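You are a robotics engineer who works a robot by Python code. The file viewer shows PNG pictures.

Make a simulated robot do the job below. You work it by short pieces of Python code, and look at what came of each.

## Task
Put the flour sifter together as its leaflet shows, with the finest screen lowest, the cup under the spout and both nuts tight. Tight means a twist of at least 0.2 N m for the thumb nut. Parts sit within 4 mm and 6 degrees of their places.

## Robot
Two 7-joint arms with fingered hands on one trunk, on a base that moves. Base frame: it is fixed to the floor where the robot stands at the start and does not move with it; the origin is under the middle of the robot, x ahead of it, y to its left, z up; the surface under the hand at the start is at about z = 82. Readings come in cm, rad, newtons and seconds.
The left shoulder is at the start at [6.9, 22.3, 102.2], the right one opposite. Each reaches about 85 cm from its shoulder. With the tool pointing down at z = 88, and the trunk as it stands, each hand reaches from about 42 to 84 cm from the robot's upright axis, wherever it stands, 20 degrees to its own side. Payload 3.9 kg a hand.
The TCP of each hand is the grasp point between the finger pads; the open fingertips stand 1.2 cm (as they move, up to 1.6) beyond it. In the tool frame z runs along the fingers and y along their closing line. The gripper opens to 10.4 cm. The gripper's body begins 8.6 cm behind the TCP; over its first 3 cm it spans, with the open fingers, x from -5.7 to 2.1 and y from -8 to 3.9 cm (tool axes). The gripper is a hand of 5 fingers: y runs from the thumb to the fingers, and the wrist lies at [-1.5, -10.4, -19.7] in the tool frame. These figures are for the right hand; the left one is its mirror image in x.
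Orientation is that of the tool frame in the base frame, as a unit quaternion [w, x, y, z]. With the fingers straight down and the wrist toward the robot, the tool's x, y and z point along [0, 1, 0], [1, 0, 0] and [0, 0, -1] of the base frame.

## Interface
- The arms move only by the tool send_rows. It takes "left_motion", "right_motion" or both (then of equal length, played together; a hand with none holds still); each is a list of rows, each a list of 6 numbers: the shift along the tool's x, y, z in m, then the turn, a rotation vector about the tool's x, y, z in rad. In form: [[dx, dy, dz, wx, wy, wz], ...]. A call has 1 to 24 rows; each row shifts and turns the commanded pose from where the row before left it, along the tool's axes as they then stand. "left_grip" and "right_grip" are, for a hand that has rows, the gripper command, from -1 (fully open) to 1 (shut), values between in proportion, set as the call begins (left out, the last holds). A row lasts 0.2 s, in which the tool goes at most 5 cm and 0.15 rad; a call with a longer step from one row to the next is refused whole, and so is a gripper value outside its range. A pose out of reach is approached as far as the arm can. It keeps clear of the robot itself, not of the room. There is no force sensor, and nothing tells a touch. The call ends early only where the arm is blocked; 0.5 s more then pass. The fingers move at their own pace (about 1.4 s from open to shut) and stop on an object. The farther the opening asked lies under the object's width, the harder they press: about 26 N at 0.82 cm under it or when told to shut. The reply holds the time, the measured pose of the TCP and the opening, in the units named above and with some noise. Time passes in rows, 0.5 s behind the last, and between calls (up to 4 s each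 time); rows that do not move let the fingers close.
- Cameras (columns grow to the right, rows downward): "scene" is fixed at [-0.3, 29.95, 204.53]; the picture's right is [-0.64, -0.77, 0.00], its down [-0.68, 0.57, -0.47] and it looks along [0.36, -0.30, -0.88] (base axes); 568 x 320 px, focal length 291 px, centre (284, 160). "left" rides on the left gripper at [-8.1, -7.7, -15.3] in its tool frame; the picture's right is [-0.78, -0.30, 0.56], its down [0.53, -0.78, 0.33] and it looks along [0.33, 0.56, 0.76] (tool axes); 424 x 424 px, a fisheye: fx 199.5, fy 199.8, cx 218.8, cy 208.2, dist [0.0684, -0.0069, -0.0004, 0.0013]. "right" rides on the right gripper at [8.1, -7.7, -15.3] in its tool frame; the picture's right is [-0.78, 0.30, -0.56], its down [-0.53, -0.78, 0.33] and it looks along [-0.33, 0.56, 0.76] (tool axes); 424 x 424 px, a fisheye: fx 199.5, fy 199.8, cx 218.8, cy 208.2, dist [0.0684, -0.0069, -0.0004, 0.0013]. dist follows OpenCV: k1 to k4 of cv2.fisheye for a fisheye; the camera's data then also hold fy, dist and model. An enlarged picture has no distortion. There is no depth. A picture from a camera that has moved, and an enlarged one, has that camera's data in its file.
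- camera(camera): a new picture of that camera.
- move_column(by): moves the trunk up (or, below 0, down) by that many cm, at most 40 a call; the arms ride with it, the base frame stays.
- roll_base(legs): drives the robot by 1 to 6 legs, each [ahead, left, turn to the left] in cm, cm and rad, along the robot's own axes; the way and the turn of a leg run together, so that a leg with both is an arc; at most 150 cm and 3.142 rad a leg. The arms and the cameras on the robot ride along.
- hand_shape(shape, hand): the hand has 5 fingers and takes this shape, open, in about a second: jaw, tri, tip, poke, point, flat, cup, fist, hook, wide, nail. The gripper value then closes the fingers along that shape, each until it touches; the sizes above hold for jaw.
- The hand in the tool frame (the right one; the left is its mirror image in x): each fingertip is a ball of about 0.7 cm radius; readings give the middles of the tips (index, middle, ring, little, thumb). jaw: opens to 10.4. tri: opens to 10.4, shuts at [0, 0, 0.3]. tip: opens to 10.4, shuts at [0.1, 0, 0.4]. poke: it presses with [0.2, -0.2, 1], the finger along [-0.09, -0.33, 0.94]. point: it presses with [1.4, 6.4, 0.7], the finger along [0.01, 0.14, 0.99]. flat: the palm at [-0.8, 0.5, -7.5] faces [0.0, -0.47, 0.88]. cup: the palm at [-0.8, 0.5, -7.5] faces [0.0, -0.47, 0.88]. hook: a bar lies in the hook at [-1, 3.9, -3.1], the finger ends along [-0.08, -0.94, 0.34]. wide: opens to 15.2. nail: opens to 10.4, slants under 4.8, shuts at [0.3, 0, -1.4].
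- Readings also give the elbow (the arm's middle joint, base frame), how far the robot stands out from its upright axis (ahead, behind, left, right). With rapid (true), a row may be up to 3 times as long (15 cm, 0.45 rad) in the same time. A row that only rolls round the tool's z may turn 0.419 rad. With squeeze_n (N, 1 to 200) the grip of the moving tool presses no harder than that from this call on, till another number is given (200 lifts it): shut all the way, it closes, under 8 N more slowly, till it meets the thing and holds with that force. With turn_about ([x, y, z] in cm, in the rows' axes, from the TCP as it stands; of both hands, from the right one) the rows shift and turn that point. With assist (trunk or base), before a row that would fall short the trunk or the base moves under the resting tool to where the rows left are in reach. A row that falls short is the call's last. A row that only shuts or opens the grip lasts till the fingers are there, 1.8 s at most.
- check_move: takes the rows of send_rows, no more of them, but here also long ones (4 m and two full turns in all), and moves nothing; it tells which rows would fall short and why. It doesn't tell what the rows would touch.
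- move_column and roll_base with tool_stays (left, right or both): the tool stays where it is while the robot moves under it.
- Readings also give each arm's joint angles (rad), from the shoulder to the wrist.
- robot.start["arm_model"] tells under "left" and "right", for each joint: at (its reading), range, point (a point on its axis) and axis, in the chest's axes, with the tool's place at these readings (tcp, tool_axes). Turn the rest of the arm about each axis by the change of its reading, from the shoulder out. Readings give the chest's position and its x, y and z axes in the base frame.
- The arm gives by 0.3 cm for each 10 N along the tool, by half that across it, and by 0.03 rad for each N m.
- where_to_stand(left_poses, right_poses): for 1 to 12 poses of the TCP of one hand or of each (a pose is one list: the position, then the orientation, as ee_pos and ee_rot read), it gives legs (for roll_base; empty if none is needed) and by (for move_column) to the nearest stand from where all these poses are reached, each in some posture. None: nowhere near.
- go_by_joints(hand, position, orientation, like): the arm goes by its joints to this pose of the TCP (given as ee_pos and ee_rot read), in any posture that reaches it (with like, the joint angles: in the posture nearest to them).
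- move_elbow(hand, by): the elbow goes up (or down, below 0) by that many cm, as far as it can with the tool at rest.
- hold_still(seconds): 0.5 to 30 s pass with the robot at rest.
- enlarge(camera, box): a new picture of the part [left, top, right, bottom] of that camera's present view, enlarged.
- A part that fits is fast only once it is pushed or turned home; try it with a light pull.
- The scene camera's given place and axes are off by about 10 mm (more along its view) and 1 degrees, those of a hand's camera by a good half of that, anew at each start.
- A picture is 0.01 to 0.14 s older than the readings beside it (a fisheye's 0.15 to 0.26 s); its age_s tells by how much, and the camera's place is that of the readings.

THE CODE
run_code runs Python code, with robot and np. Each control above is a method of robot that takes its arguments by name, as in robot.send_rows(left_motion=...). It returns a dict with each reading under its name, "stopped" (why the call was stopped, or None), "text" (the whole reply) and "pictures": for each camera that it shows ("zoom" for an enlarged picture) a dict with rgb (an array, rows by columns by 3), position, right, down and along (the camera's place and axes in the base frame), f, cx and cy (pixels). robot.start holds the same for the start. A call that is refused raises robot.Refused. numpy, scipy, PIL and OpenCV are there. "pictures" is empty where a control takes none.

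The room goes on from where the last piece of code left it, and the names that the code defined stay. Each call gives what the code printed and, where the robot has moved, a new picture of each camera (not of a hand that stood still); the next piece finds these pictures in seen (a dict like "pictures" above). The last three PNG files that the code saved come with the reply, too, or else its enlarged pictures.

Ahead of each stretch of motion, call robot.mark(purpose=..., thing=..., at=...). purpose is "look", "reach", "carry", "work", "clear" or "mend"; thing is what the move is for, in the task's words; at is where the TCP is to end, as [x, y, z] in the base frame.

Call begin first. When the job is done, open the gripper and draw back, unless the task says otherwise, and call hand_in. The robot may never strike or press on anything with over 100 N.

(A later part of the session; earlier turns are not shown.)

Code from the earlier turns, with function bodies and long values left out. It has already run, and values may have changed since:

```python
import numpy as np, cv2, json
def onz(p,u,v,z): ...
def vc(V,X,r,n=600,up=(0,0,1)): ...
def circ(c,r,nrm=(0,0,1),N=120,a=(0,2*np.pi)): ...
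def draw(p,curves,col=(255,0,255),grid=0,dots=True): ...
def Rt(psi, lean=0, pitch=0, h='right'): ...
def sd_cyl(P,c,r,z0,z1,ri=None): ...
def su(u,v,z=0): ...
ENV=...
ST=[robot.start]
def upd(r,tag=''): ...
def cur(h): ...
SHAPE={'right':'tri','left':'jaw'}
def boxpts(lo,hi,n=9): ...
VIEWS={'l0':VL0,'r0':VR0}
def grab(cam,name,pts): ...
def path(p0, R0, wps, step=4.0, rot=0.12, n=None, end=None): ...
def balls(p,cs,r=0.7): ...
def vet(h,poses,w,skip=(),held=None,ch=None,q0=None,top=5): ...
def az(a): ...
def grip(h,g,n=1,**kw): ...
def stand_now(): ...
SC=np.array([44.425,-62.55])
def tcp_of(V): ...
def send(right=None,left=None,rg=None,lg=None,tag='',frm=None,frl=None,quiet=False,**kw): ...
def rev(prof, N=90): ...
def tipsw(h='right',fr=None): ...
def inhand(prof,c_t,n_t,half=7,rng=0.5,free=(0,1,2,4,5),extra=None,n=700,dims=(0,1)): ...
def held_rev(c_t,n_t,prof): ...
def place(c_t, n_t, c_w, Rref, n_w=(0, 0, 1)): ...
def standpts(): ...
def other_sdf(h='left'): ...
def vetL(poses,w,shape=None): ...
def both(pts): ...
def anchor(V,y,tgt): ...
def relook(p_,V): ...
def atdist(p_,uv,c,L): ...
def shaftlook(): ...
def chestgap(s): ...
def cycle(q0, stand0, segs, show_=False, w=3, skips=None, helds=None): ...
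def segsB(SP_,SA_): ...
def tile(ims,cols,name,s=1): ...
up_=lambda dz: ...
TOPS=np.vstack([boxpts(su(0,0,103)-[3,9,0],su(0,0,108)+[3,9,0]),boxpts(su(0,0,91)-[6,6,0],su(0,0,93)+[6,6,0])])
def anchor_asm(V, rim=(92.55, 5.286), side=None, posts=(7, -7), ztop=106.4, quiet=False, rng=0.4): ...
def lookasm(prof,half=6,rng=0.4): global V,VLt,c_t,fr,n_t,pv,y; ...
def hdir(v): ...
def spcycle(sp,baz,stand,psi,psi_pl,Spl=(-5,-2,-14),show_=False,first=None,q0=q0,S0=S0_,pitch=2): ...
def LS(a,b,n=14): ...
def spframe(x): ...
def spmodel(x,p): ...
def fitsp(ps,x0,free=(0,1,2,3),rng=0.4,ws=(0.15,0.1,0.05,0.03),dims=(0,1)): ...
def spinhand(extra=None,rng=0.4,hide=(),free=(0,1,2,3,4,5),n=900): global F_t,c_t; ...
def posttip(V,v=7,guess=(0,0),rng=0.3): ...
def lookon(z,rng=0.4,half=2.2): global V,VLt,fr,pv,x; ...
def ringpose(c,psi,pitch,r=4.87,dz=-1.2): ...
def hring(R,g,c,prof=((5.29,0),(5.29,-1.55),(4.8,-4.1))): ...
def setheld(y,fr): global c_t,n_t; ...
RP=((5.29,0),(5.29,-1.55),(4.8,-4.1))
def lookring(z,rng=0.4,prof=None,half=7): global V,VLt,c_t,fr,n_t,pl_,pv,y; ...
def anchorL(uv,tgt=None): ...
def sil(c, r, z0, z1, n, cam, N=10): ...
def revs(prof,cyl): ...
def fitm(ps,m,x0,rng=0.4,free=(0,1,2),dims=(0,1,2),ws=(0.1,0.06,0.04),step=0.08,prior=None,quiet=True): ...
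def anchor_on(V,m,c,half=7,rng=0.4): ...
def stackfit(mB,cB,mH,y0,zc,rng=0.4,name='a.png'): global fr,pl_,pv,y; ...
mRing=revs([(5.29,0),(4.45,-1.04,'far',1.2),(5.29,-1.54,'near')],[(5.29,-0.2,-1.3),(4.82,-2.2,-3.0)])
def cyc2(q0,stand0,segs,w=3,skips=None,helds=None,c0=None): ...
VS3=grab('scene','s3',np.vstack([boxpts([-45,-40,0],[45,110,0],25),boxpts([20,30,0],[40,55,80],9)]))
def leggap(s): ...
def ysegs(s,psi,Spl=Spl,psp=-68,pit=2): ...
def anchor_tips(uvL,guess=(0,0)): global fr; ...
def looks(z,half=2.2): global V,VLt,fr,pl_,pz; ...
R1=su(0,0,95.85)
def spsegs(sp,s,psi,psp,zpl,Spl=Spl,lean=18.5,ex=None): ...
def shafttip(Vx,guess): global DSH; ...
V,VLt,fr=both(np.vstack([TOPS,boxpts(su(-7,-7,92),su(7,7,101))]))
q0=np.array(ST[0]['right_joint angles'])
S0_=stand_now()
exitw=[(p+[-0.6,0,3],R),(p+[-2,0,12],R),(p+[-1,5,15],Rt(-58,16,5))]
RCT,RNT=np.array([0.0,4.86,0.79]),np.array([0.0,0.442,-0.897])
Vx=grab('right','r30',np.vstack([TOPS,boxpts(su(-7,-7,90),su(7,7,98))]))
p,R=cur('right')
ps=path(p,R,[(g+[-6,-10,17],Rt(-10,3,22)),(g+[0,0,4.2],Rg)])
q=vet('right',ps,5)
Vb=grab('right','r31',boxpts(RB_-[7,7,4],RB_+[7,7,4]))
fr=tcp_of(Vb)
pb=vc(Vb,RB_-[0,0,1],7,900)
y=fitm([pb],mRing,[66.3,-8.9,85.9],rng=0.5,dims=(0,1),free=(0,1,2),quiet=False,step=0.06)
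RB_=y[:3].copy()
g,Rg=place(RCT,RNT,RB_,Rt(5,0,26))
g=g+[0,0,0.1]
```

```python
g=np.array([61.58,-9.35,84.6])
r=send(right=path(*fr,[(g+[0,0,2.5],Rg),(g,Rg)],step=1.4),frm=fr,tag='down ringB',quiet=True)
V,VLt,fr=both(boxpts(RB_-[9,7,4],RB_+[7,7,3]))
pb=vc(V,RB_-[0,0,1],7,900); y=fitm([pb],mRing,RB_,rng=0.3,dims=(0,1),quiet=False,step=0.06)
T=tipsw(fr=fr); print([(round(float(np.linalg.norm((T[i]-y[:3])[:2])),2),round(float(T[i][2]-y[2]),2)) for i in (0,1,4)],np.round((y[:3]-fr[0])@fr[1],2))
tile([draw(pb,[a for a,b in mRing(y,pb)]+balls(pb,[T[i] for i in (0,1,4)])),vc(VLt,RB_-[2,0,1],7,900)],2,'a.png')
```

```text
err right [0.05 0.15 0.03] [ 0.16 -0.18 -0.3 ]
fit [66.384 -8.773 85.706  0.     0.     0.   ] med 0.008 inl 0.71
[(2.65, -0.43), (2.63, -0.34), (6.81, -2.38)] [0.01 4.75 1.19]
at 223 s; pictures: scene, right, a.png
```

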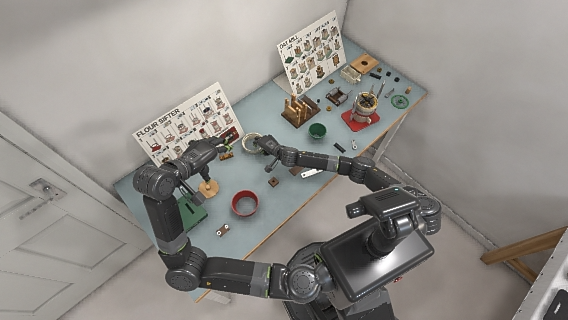

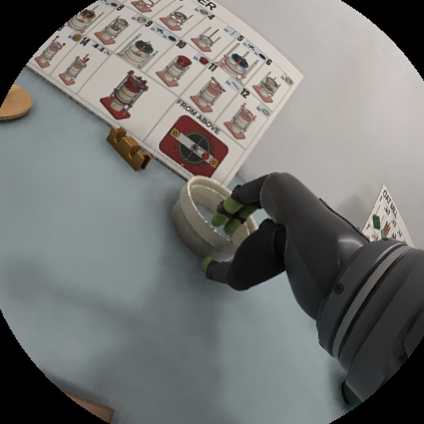

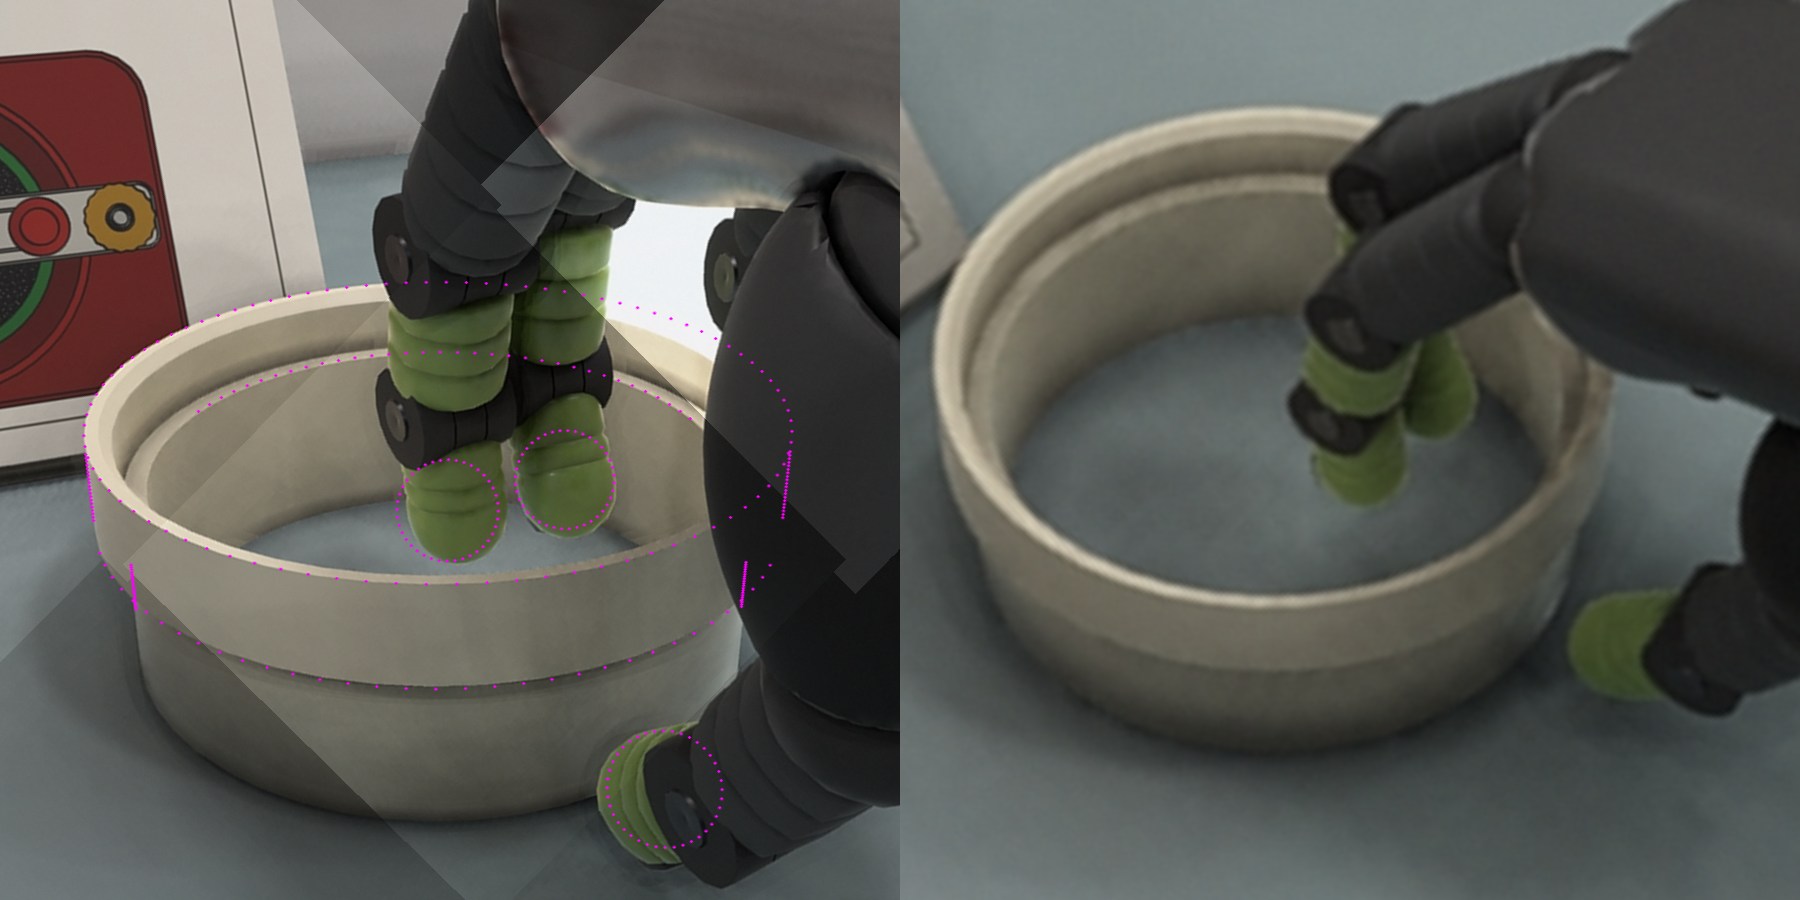

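```python
p,R=fr
r=send(right=[(p-az(5)*0.2+[0,0,-0.08],R)],frm=fr,tag='fine',quiet=True)
grip('right',1.0,squeeze_n=14)
Vb=grab('right','r32',boxpts(RB_-[7,7,4],RB_+[7,7,2])); fr=tcp_of(Vb)
pb=vc(Vb,RB_-[0,0,1],7,800); y=fitm([pb],mRing,y,rng=0.3,dims=(0,1),free=(0,1,2,4,5),quiet=False); setheld(y,fr)
tile([draw(pb,[a for a,b in mRing(y,pb)])],1,'a.png')
```

```text
err right [-0.08 -0.01 -0.12] [ 0.14 -0.05 -0.01]
grip t 226.1 None w 0.0 [[0.77, 0.38, 0.4], [-0.89, 0.55, 0.41], [-2.52, -0.69, -5.95], [-3.55, -0.73, -6.6], [-0.07, -0.97, 0.36]]
fit [ 6.6531e+01 -8.9650e+00  8.5716e+01  0.0000e+00 -7.0000e-03 -1.3000e-02] med 0.012 inl 0.72
in tool [-0.12  5.08  1.17] [-0.008  0.434 -0.901] tilt 0.8
at 226 s; pictures: scene, right, a.png
```

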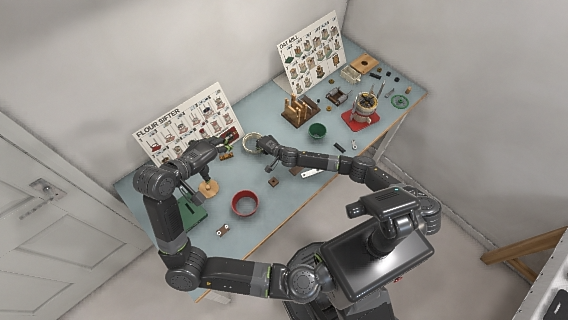

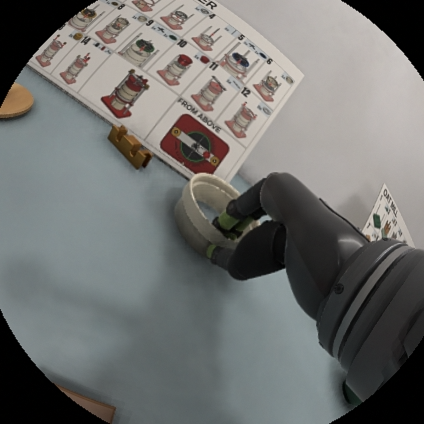

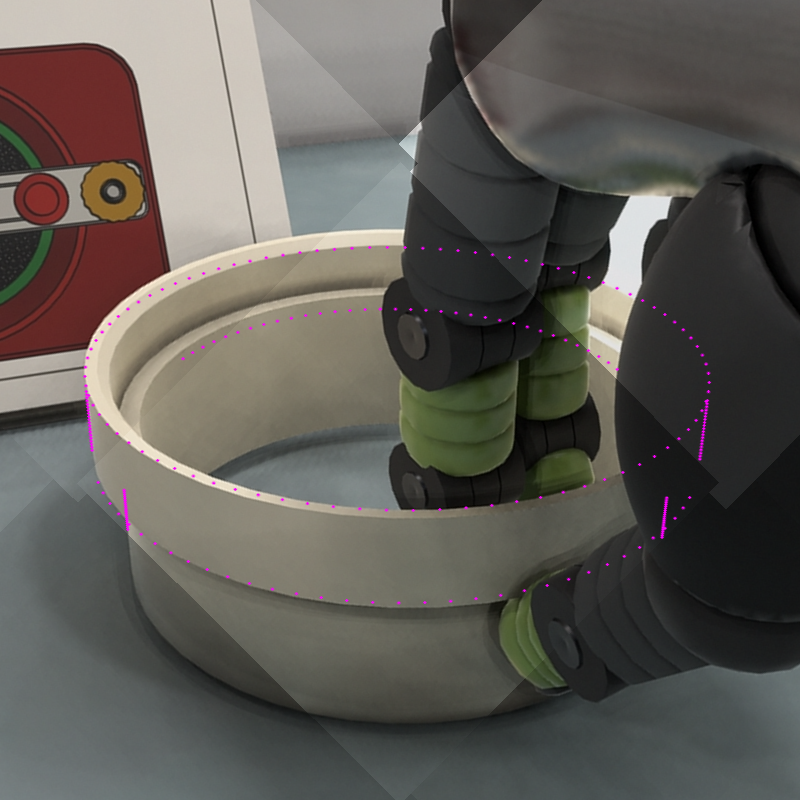

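```python
c_t,n_t=RCT.copy(),RNT.copy(); hr=held_rev(c_t,n_t,RP); ENV.pop('ringB',None)
robot.mark(purpose='carry',thing='second ring',at=[float(v) for v in place(c_t,n_t,su(0,0,99.2),Rt(-25,0,26))[0]])
p,R=cur('right')
top=place(c_t,n_t,su(0,0,113.5),Rt(-25,0,26)); mid=place(c_t,n_t,su(3,13,113.5),Rt(-18,0,26))
ps=path(p,R,[(p+[0,0,2],R),(p+[-2,-2,9],R),(p+[-11,-16,22],Rt(-6,0,26)),mid,top],step=3.8); q=vet('right',ps,0.5,held=hr); vetL(ps,1)
r=send(right=ps,frm=(p,R),tag='carry ringB')
V,VLt,fr=both(np.vstack([TOPS,boxpts(su(-7,-7,92),su(7,7,116))]))
pv=vc(V,su(0,0,112),7.5,900); pl_=vc(VLt,su(0,0,111),7.5,900)
tile([draw(p_,[],grid=50) for p_ in (pv,pl_)],2,'a.png')
```

```text
rows 20 margin 0.49 (row 0 j2) dq 0.13 q [1.15, 1.27, -0.68, 1.73, 0.9, -1.07, 0.61] sw 67 elb [-4.0, -57.0, 112.0] [(0.9, 'table', 'held', 0), (2.1, 'shaft', 'held', 17), (2.9, 'leaf1', 'held', 0), (2.9, 'postL', 'held', 15), (3.3, 'postR', 'held', 19)]
  to left hand 25.0 at row 5
t 231.1 stopped None base [-5.11, -2.27, -0.226] chest [-6.34, -1.95, 115.74]
  right [40.12, -60.7, 112.1] [0.193, 0.819, 0.527, 0.124] w 0.0 q [1.14, 1.26, -0.66, 1.74, 0.9, -1.09, 0.6] elb [-4.22, -56.96, 112.05] sw 66
  err right [-0.04 -0.14  0.04] [-0.13 -0.24  0.52]
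at 231 s; pictures: scene, right, a.png
```

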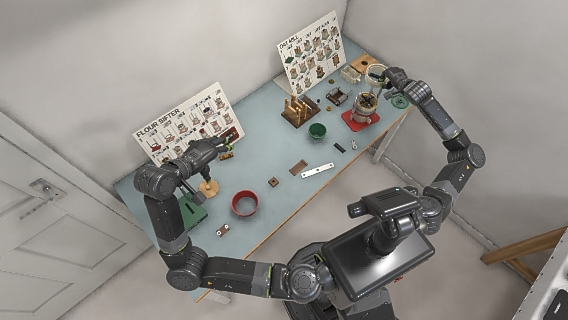

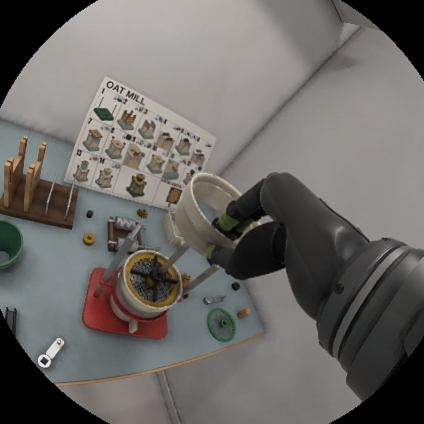

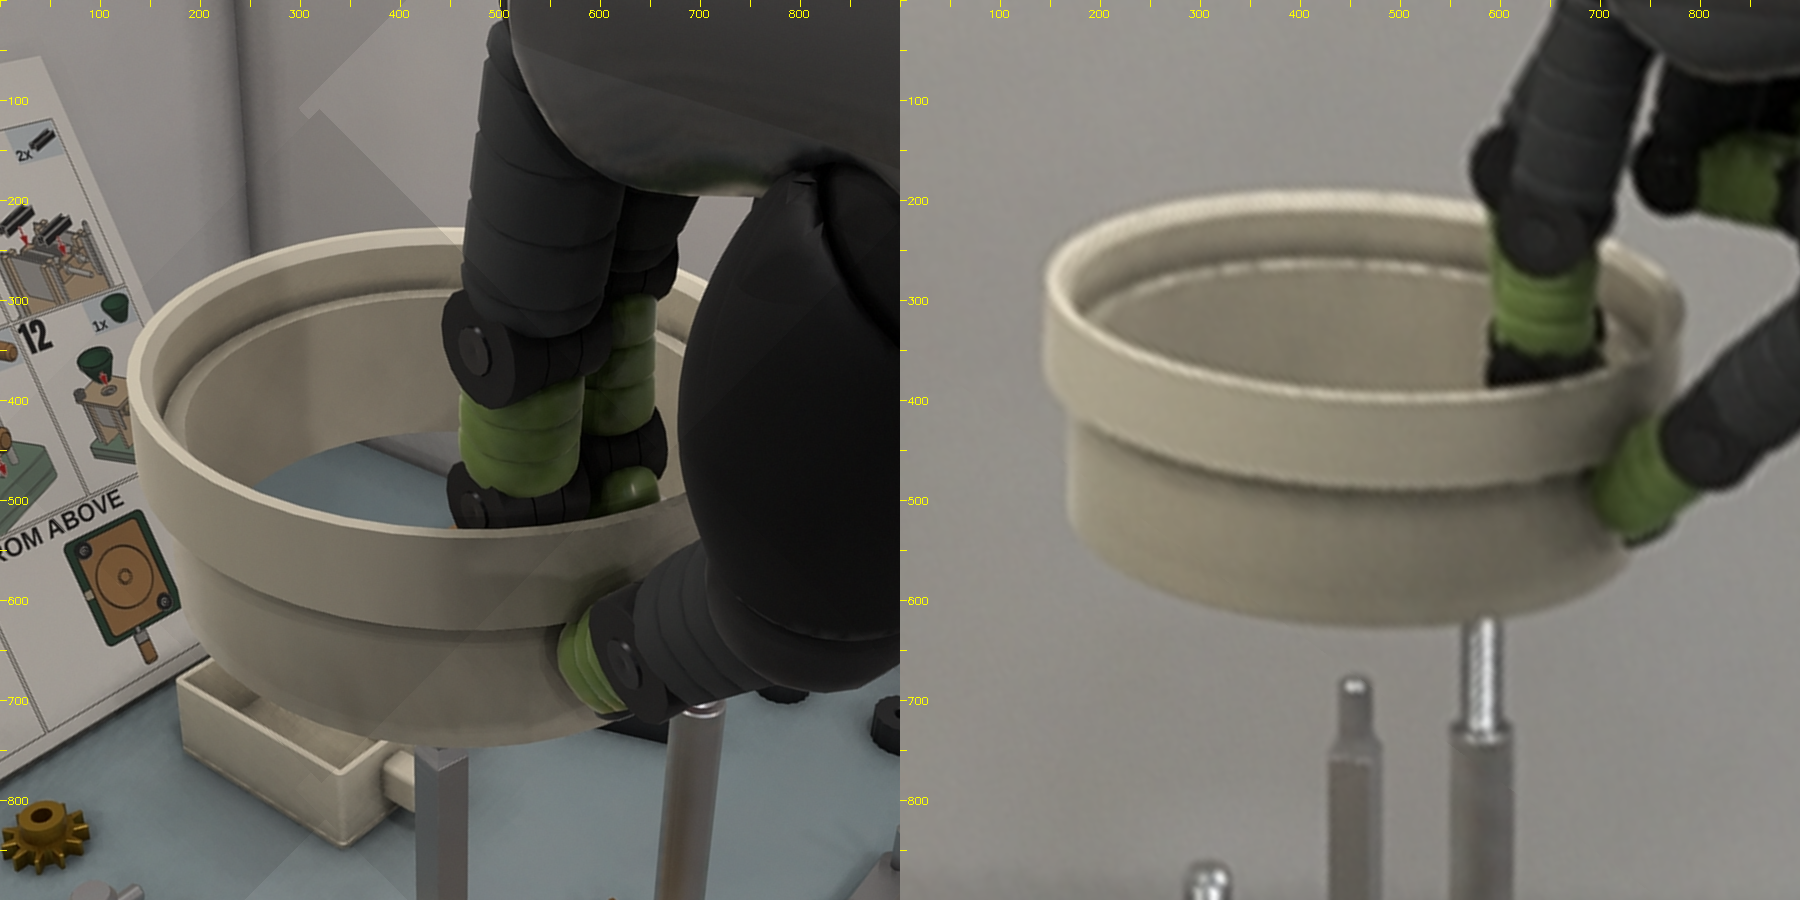

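```python
anchorL((455,679))
ia=anchor_asm(V,rim=(95.85,5.29),posts=(),rng=0.5); fr=tcp_of(V)
mRingF=revs([(5.29,0),(4.45,-1.04,'far',1.2),(5.29,-1.54,'near'),(4.74,-4.1,'near',1.2)],[(5.29,-0.2,-1.3),(4.82,-2.2,-3.6)])
pv=vc(V,su(0,0,112),7.5,900); pl_=vc(VLt,su(0,0,111),7.5,900)
y=fitm([pv,pl_],mRingF,[SC[0]-0.2,SC[1],113.7,0,-0.055,0.02],rng=0.4,free=(0,1,2,4,5),step=0.1,ws=(0.2,0.1,0.06,0.04),quiet=False)
print(np.round(y[:2]-SC,2)); setheld(y,fr)
tile([draw(p_,[a for a,b in mRingF(y,p_)]) for p_ in (pv,pl_)]+ia,3,'a.png')
```

```text
left shift [ 0.09 -0.06  0.23]
fit [-0.017  0.257  0.022] med 0.003 inl 0.98
fit [ 4.42280e+01 -6.24520e+01  1.14063e+02  0.00000e+00 -5.40000e-02
  1.80000e-02] med 0.018 inl 0.64
[-0.2  0.1]
in tool [0.33 4.69 0.22] [-0.007  0.395 -0.919] tilt 3.2
at 231 s; pictures: a.png
```

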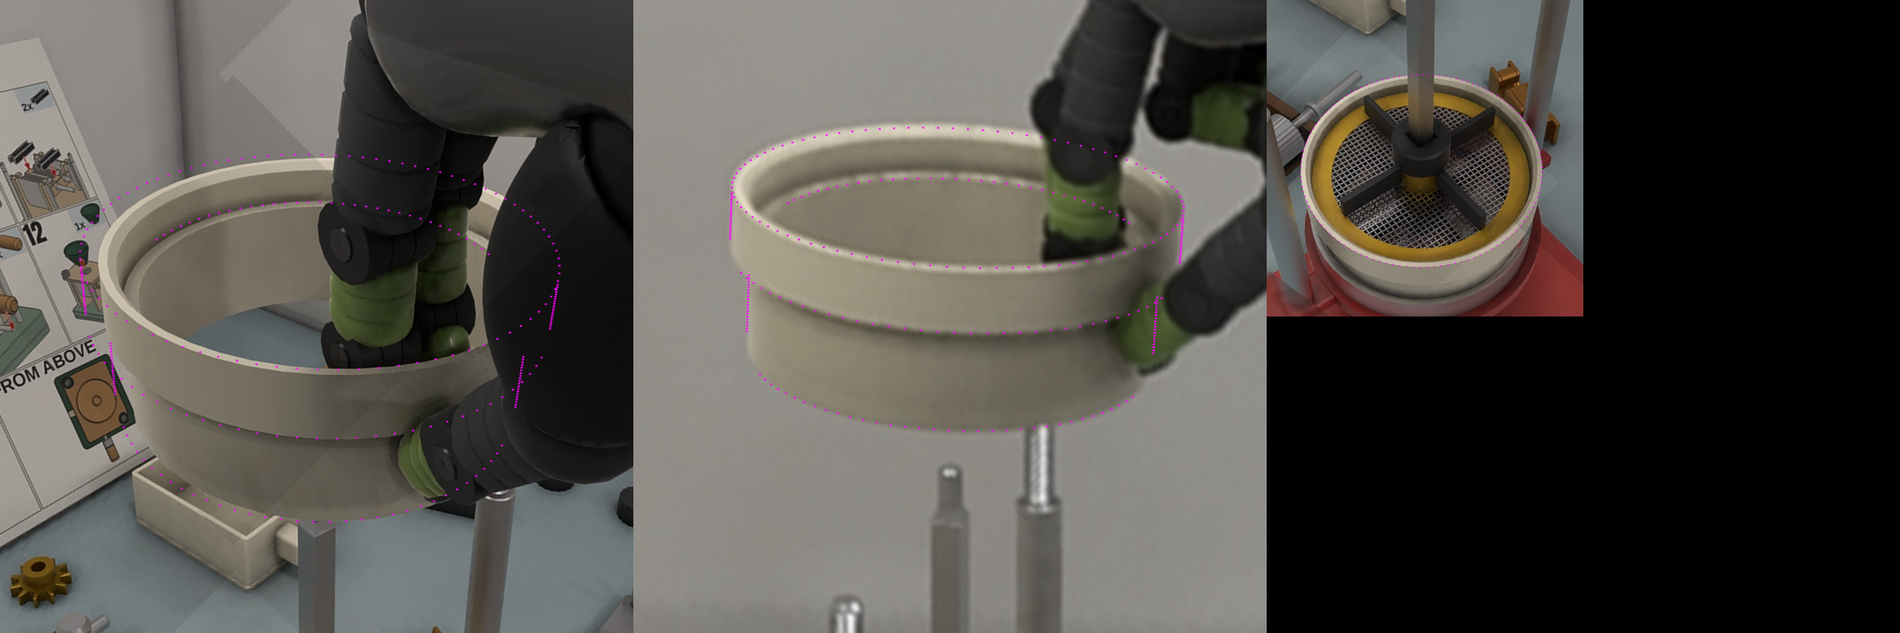

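```python
y=fitm([pv,pl_],mRingF,[SC[0]-0.15,SC[1]-0.5,113.85,0,-0.055,0.02],rng=0.2,free=(0,1,2,4,5),step=0.05,ws=(0.2,0.1,0.06,0.04),quiet=False)
print(np.round(y[:2]-SC,2)); setheld(y,fr)
tile([draw(p_,[a for a,b in mRingF(y,p_)]) for p_ in (pv,pl_)],2,'a.png')
```

```text
fit [ 4.43300e+01 -6.29680e+01  1.13873e+02  0.00000e+00 -6.30000e-02
  2.20000e-02] med 0.017 inl 0.69
[-0.1  -0.42]
in tool [-0.1   4.88  0.53] [-0.007  0.386 -0.922] tilt 3.8
at 231 s; pictures: a.png
```

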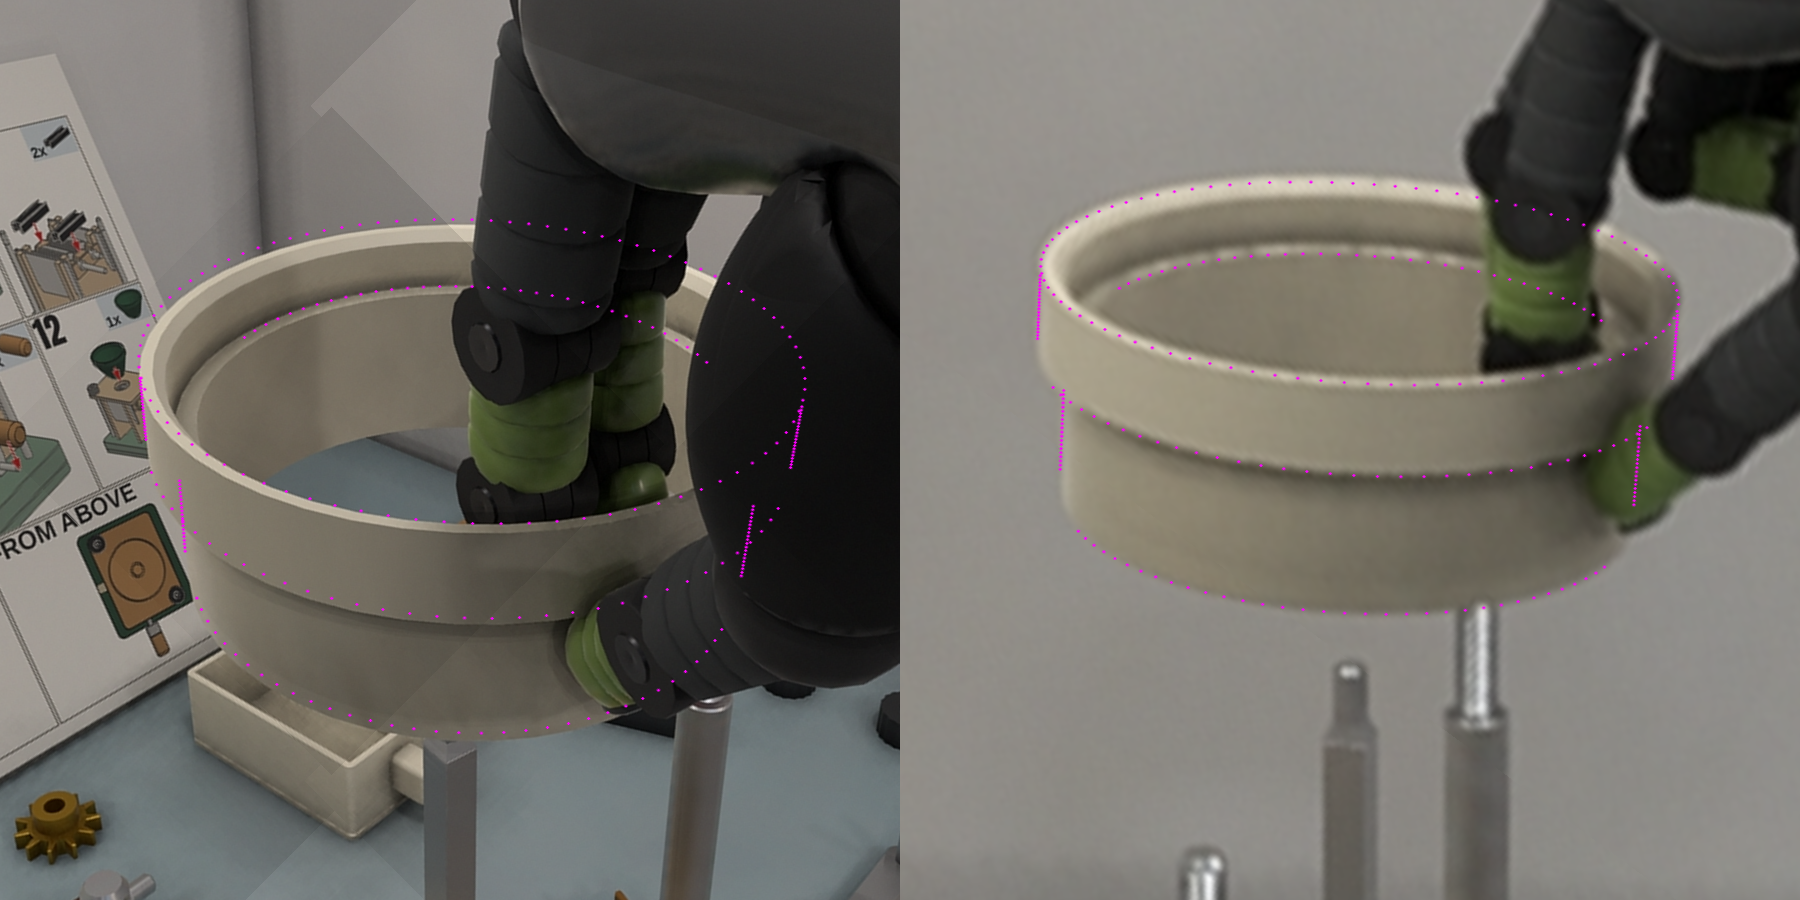

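```python
hr=held_rev(c_t,n_t,RP)
t1=place(c_t,n_t,su(0,0,110.5),fr[1]); tg=place(c_t,n_t,su(0,0,100.4)+[0.05,0,0],fr[1]); ps=path(*fr,[t1,tg],step=2.3); vet('right',ps,0.5,held=hr)
r=send(right=ps,frm=fr,tag='ring2 down')
V,VLt,fr=both(np.vstack([TOPS,boxpts(su(-8,-7,90),su(7,7,102))]))
pv=vc(V,su(0,0,97.5),7.3,900); pl_=vc(VLt,su(0,0,97.5),7.3,900)
tile([draw(p_,[],grid=50) for p_ in (pv,pl_)],2,'a.png')
```

```text
rows 8 margin 0.77 (row 5 j4) dq 0.05 q [0.88, 1.29, -0.75, 1.74, 0.74, -0.85, 0.78] sw 78 elb [-6.0, -57.0, 110.0] [(0.3, 'ring1', 'held', 7), (1.2, 'postL', 'held', 3), (1.2, 'postR', 'held', 3), (1.7, 'shaft', 'middle', 5), (2.3, 'sp1', 'middle', 7)]
t 233.1 stopped None base [-5.11, -2.27, -0.226] chest [-6.41, -1.97, 115.85]
  right [40.44, -60.09, 98.92] [0.167, 0.824, 0.531, 0.102] w 0.0 q [0.89, 1.28, -0.76, 1.75, 0.72, -0.87, 0.79] elb [-5.82, -56.86, 109.67] sw 78
  err right [ 0.2   0.42 -0.08] [-0.06  0.2   0.13]
at 233 s; pictures: scene, right, a.png
```

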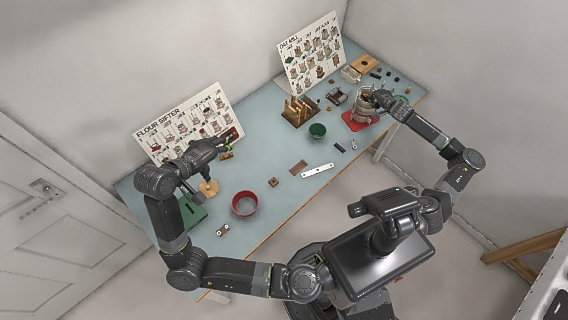

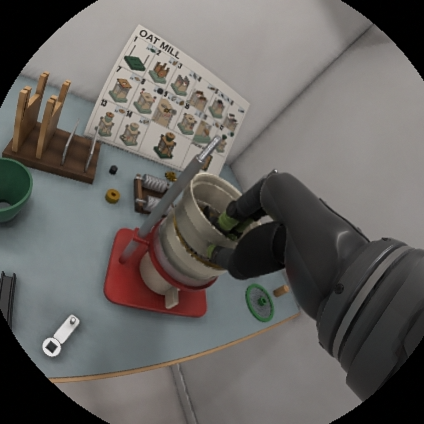

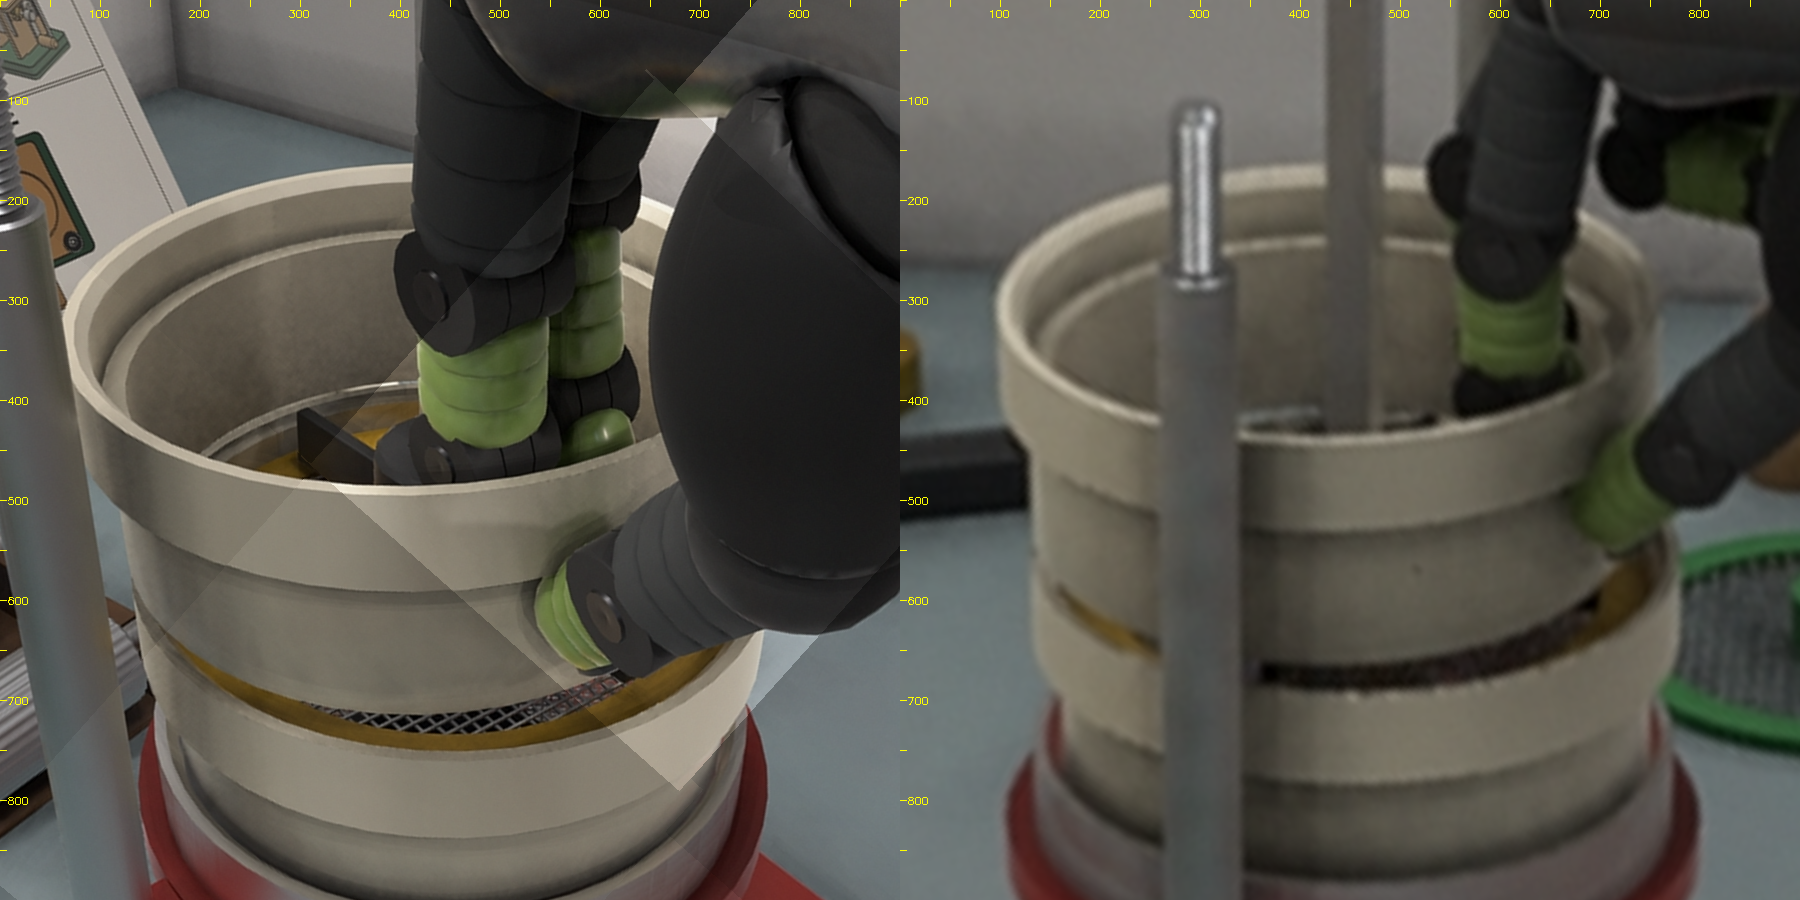

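```python
mRb2=revs([(5.29,0,'near',1.3),(5.29,-1.54,'near',1.3),(5.286,-3.3,'near',1.0)],[(5.29,-0.2,-1.3)])
stackfit(mRb2,R1,mRingF,[SC[0]+0.4,SC[1]+0.25,100.45,0,0.015,0.0],97.5,rng=0.3)
```

```text
anchor [-0.21  0.13  0.15]
anchor [ 0.17 -0.52 -0.2 ]
fit [ 4.48120e+01 -6.22930e+01  1.00327e+02  0.00000e+00  3.00000e-03
  4.00000e-03] med 0.015 inl 0.67
offset [0.39 0.26] z 100.33 tilt [0.2 0.2]
at 233 s; pictures: a.png
```

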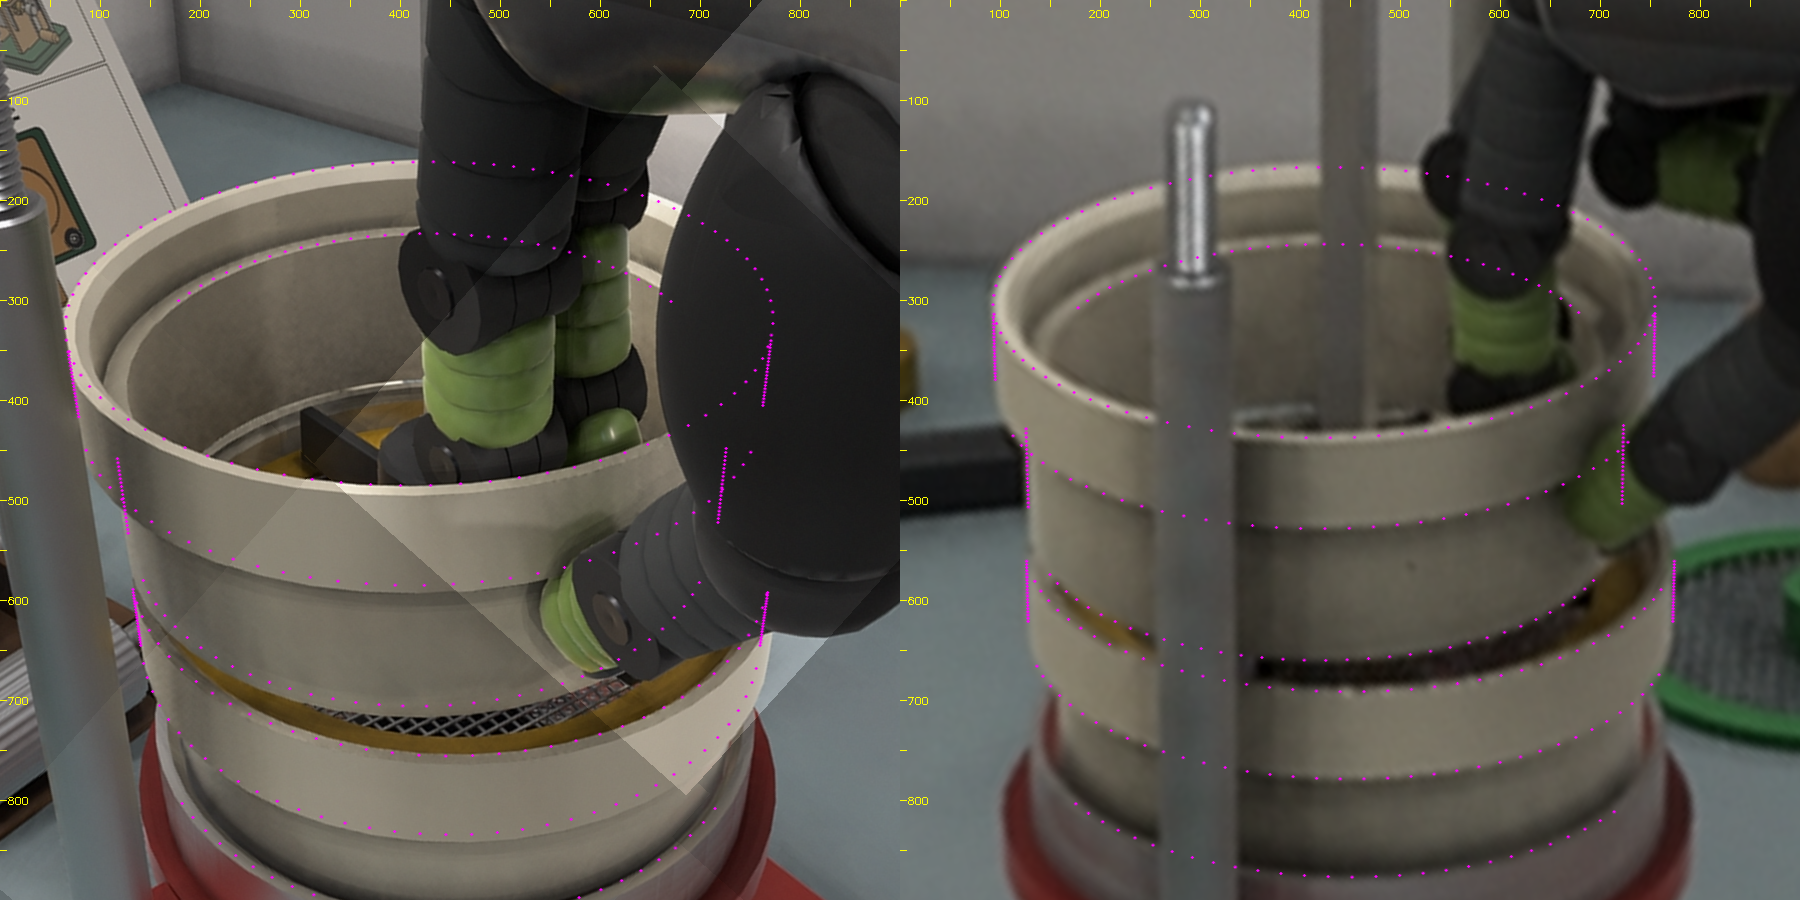

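```python
p,R=fr; d=np.array([-0.44,-0.22,0])
r=send(right=[(p+d*0.7+[0,0,-0.03],R),(p+d+[0,0,-0.12],R),(p+d+[0,0,-0.35],R),(p+d+[0,0,-0.7],R),(p+d+[0,0,-1.0],R)],frm=fr,tag='ring2 in')
V,VLt,fr=both(np.vstack([TOPS,boxpts(su(-8,-7,90),su(7,7,102))]))
tile([draw(vc(W_,su(0,0,97.5),7.3,900),[],grid=50) for W_ in (V,VLt)],2,'a.png')
```

```text
t 234.6 stopped None base [-5.11, -2.27, -0.226] chest [-6.42, -1.97, 115.85]
  right [40.07, -60.49, 97.8] [0.167, 0.824, 0.531, 0.102] w 0.0 q [0.86, 1.3, -0.76, 1.75, 0.7, -0.83, 0.82] elb [-6.38, -56.66, 109.83] sw 80
  err right [ 0.16 -0.24 -0.36] [0.08 0.22 0.11]
at 235 s; pictures: scene, right, a.png
```

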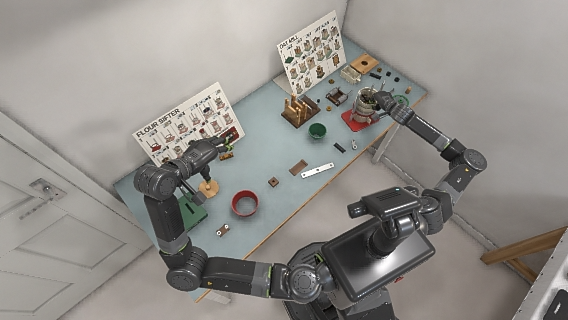

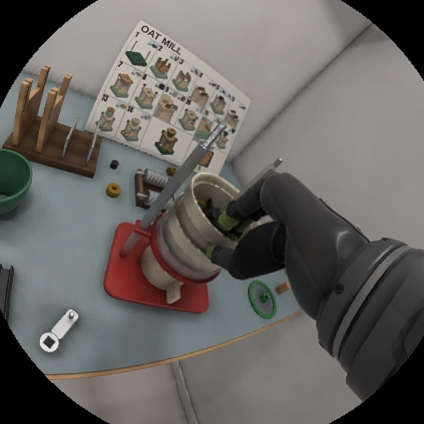

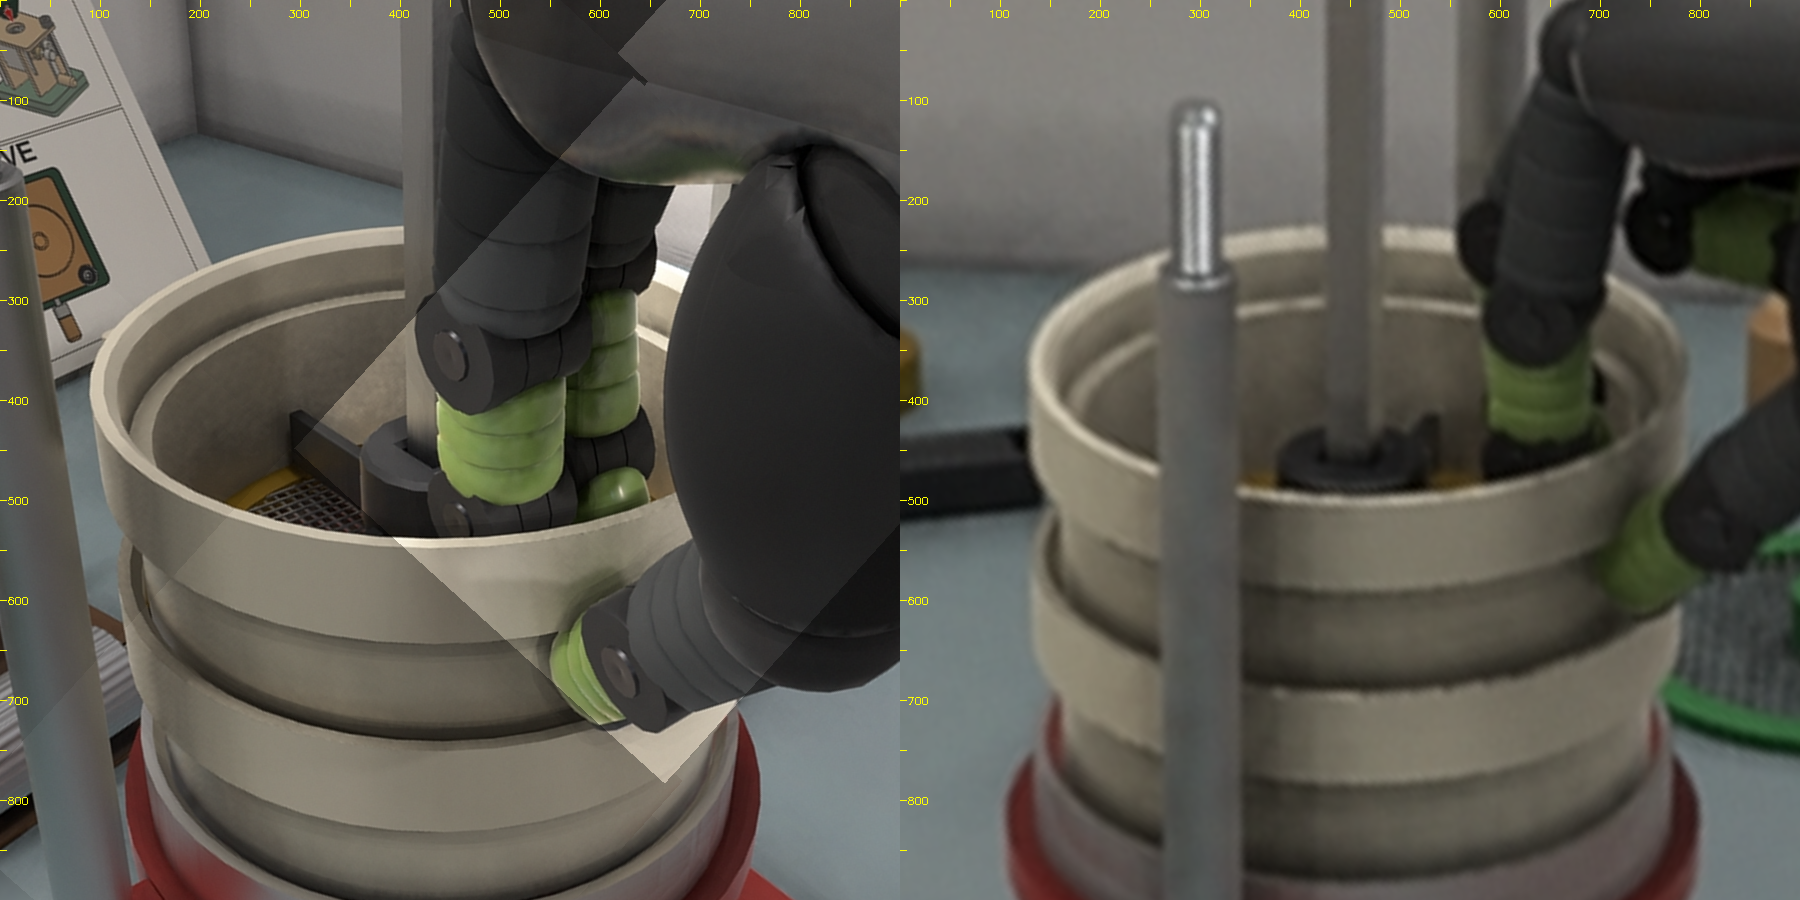

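```python
p,R=cur('right')
robot.mark(purpose='clear',thing='second ring',at=[float(v) for v in p+[-4,0,8]])
grip('right',0.45)
V,VLt,fr=both(np.vstack([TOPS,boxpts(su(-8,-7,90),su(7,7,102)),boxpts([30,-100,82],[55,-75,86])]))
GS=np.array([37.8,-87.4,82.3])
sc_=VS3.tiles()[-1]; print('foot',onz(sc_,485,260,0)); 
for z_ in (60,75,90): print(z_,[np.round(onz(sc_,u,v,z_)).tolist() for u,v in ((567,232),(545,262),(520,319))])
tile([vc(V,su(0,0,97.5),7.3,620),vc(VLt,su(0,0,97.5),7.3,620),draw(vc(V,GS,12,620),[circ(GS,4.83)],grid=50),draw(vc(VIEWS['r30'],GS,12,620),[circ(GS,4.83)],grid=50),draw(vc(VLt,GS,12,620),[circ(GS,4.83)],grid=50),draw(vc(VIEWS['r16'],GS,12,620),[circ(GS,4.83)],grid=50)],3,'a.png')
for k in ('wallR','wknob','crank2','bear','chan','metal','lid','table'):
    P=np.array([[x_,y_,z_] for x_ in np.arange(20,100,1.) for y_ in np.arange(-110,0,1.) for z_ in (82.5,85,90)]); m=ENV[k](P)<0.3
    if m.any(): print(k,P[m].min(0),P[m].max(0))
```

```text
grip t 236.3 None w 2.81 [[0.86, 2.08, 0.41], [-0.98, 2.07, 0.35], [-2.5, -0.68, -5.53], [-3.71, -0.75, -6.28], [0.01, -2.14, 0.24]]
foot [ -62.9200476  -101.32192428    0.        ]
60 [[-64.0, -108.0, 60.0], [-64.0, -85.0, 60.0], [-68.0, -52.0, 60.0]]
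75 [[-57.0, -93.0, 75.0], [-57.0, -73.0, 75.0], [-61.0, -44.0, 75.0]]
90 [[-51.0, -79.0, 90.0], [-51.0, -61.0, 90.0], [-54.0, -35.0, 90.0]]
wallR [  20.  -110.    82.5] [  99. -102.   90.]
wknob [ 38.  -96.   82.5] [ 40. -95.  85.]
crank2 [ 44.  -90.   82.5] [ 46.  -82.   82.5]
bear [ 46.  -81.   82.5] [ 53.  -76.   82.5]
chan [ 35.  -42.   82.5] [ 42.  -40.   82.5]
metal [ 62.  -48.   82.5] [ 72. -43.  85.]
lid [  64.  -102.    82.5] [ 76.  -87.   82.5]
at 236 s; pictures: scene, right, a.png
```

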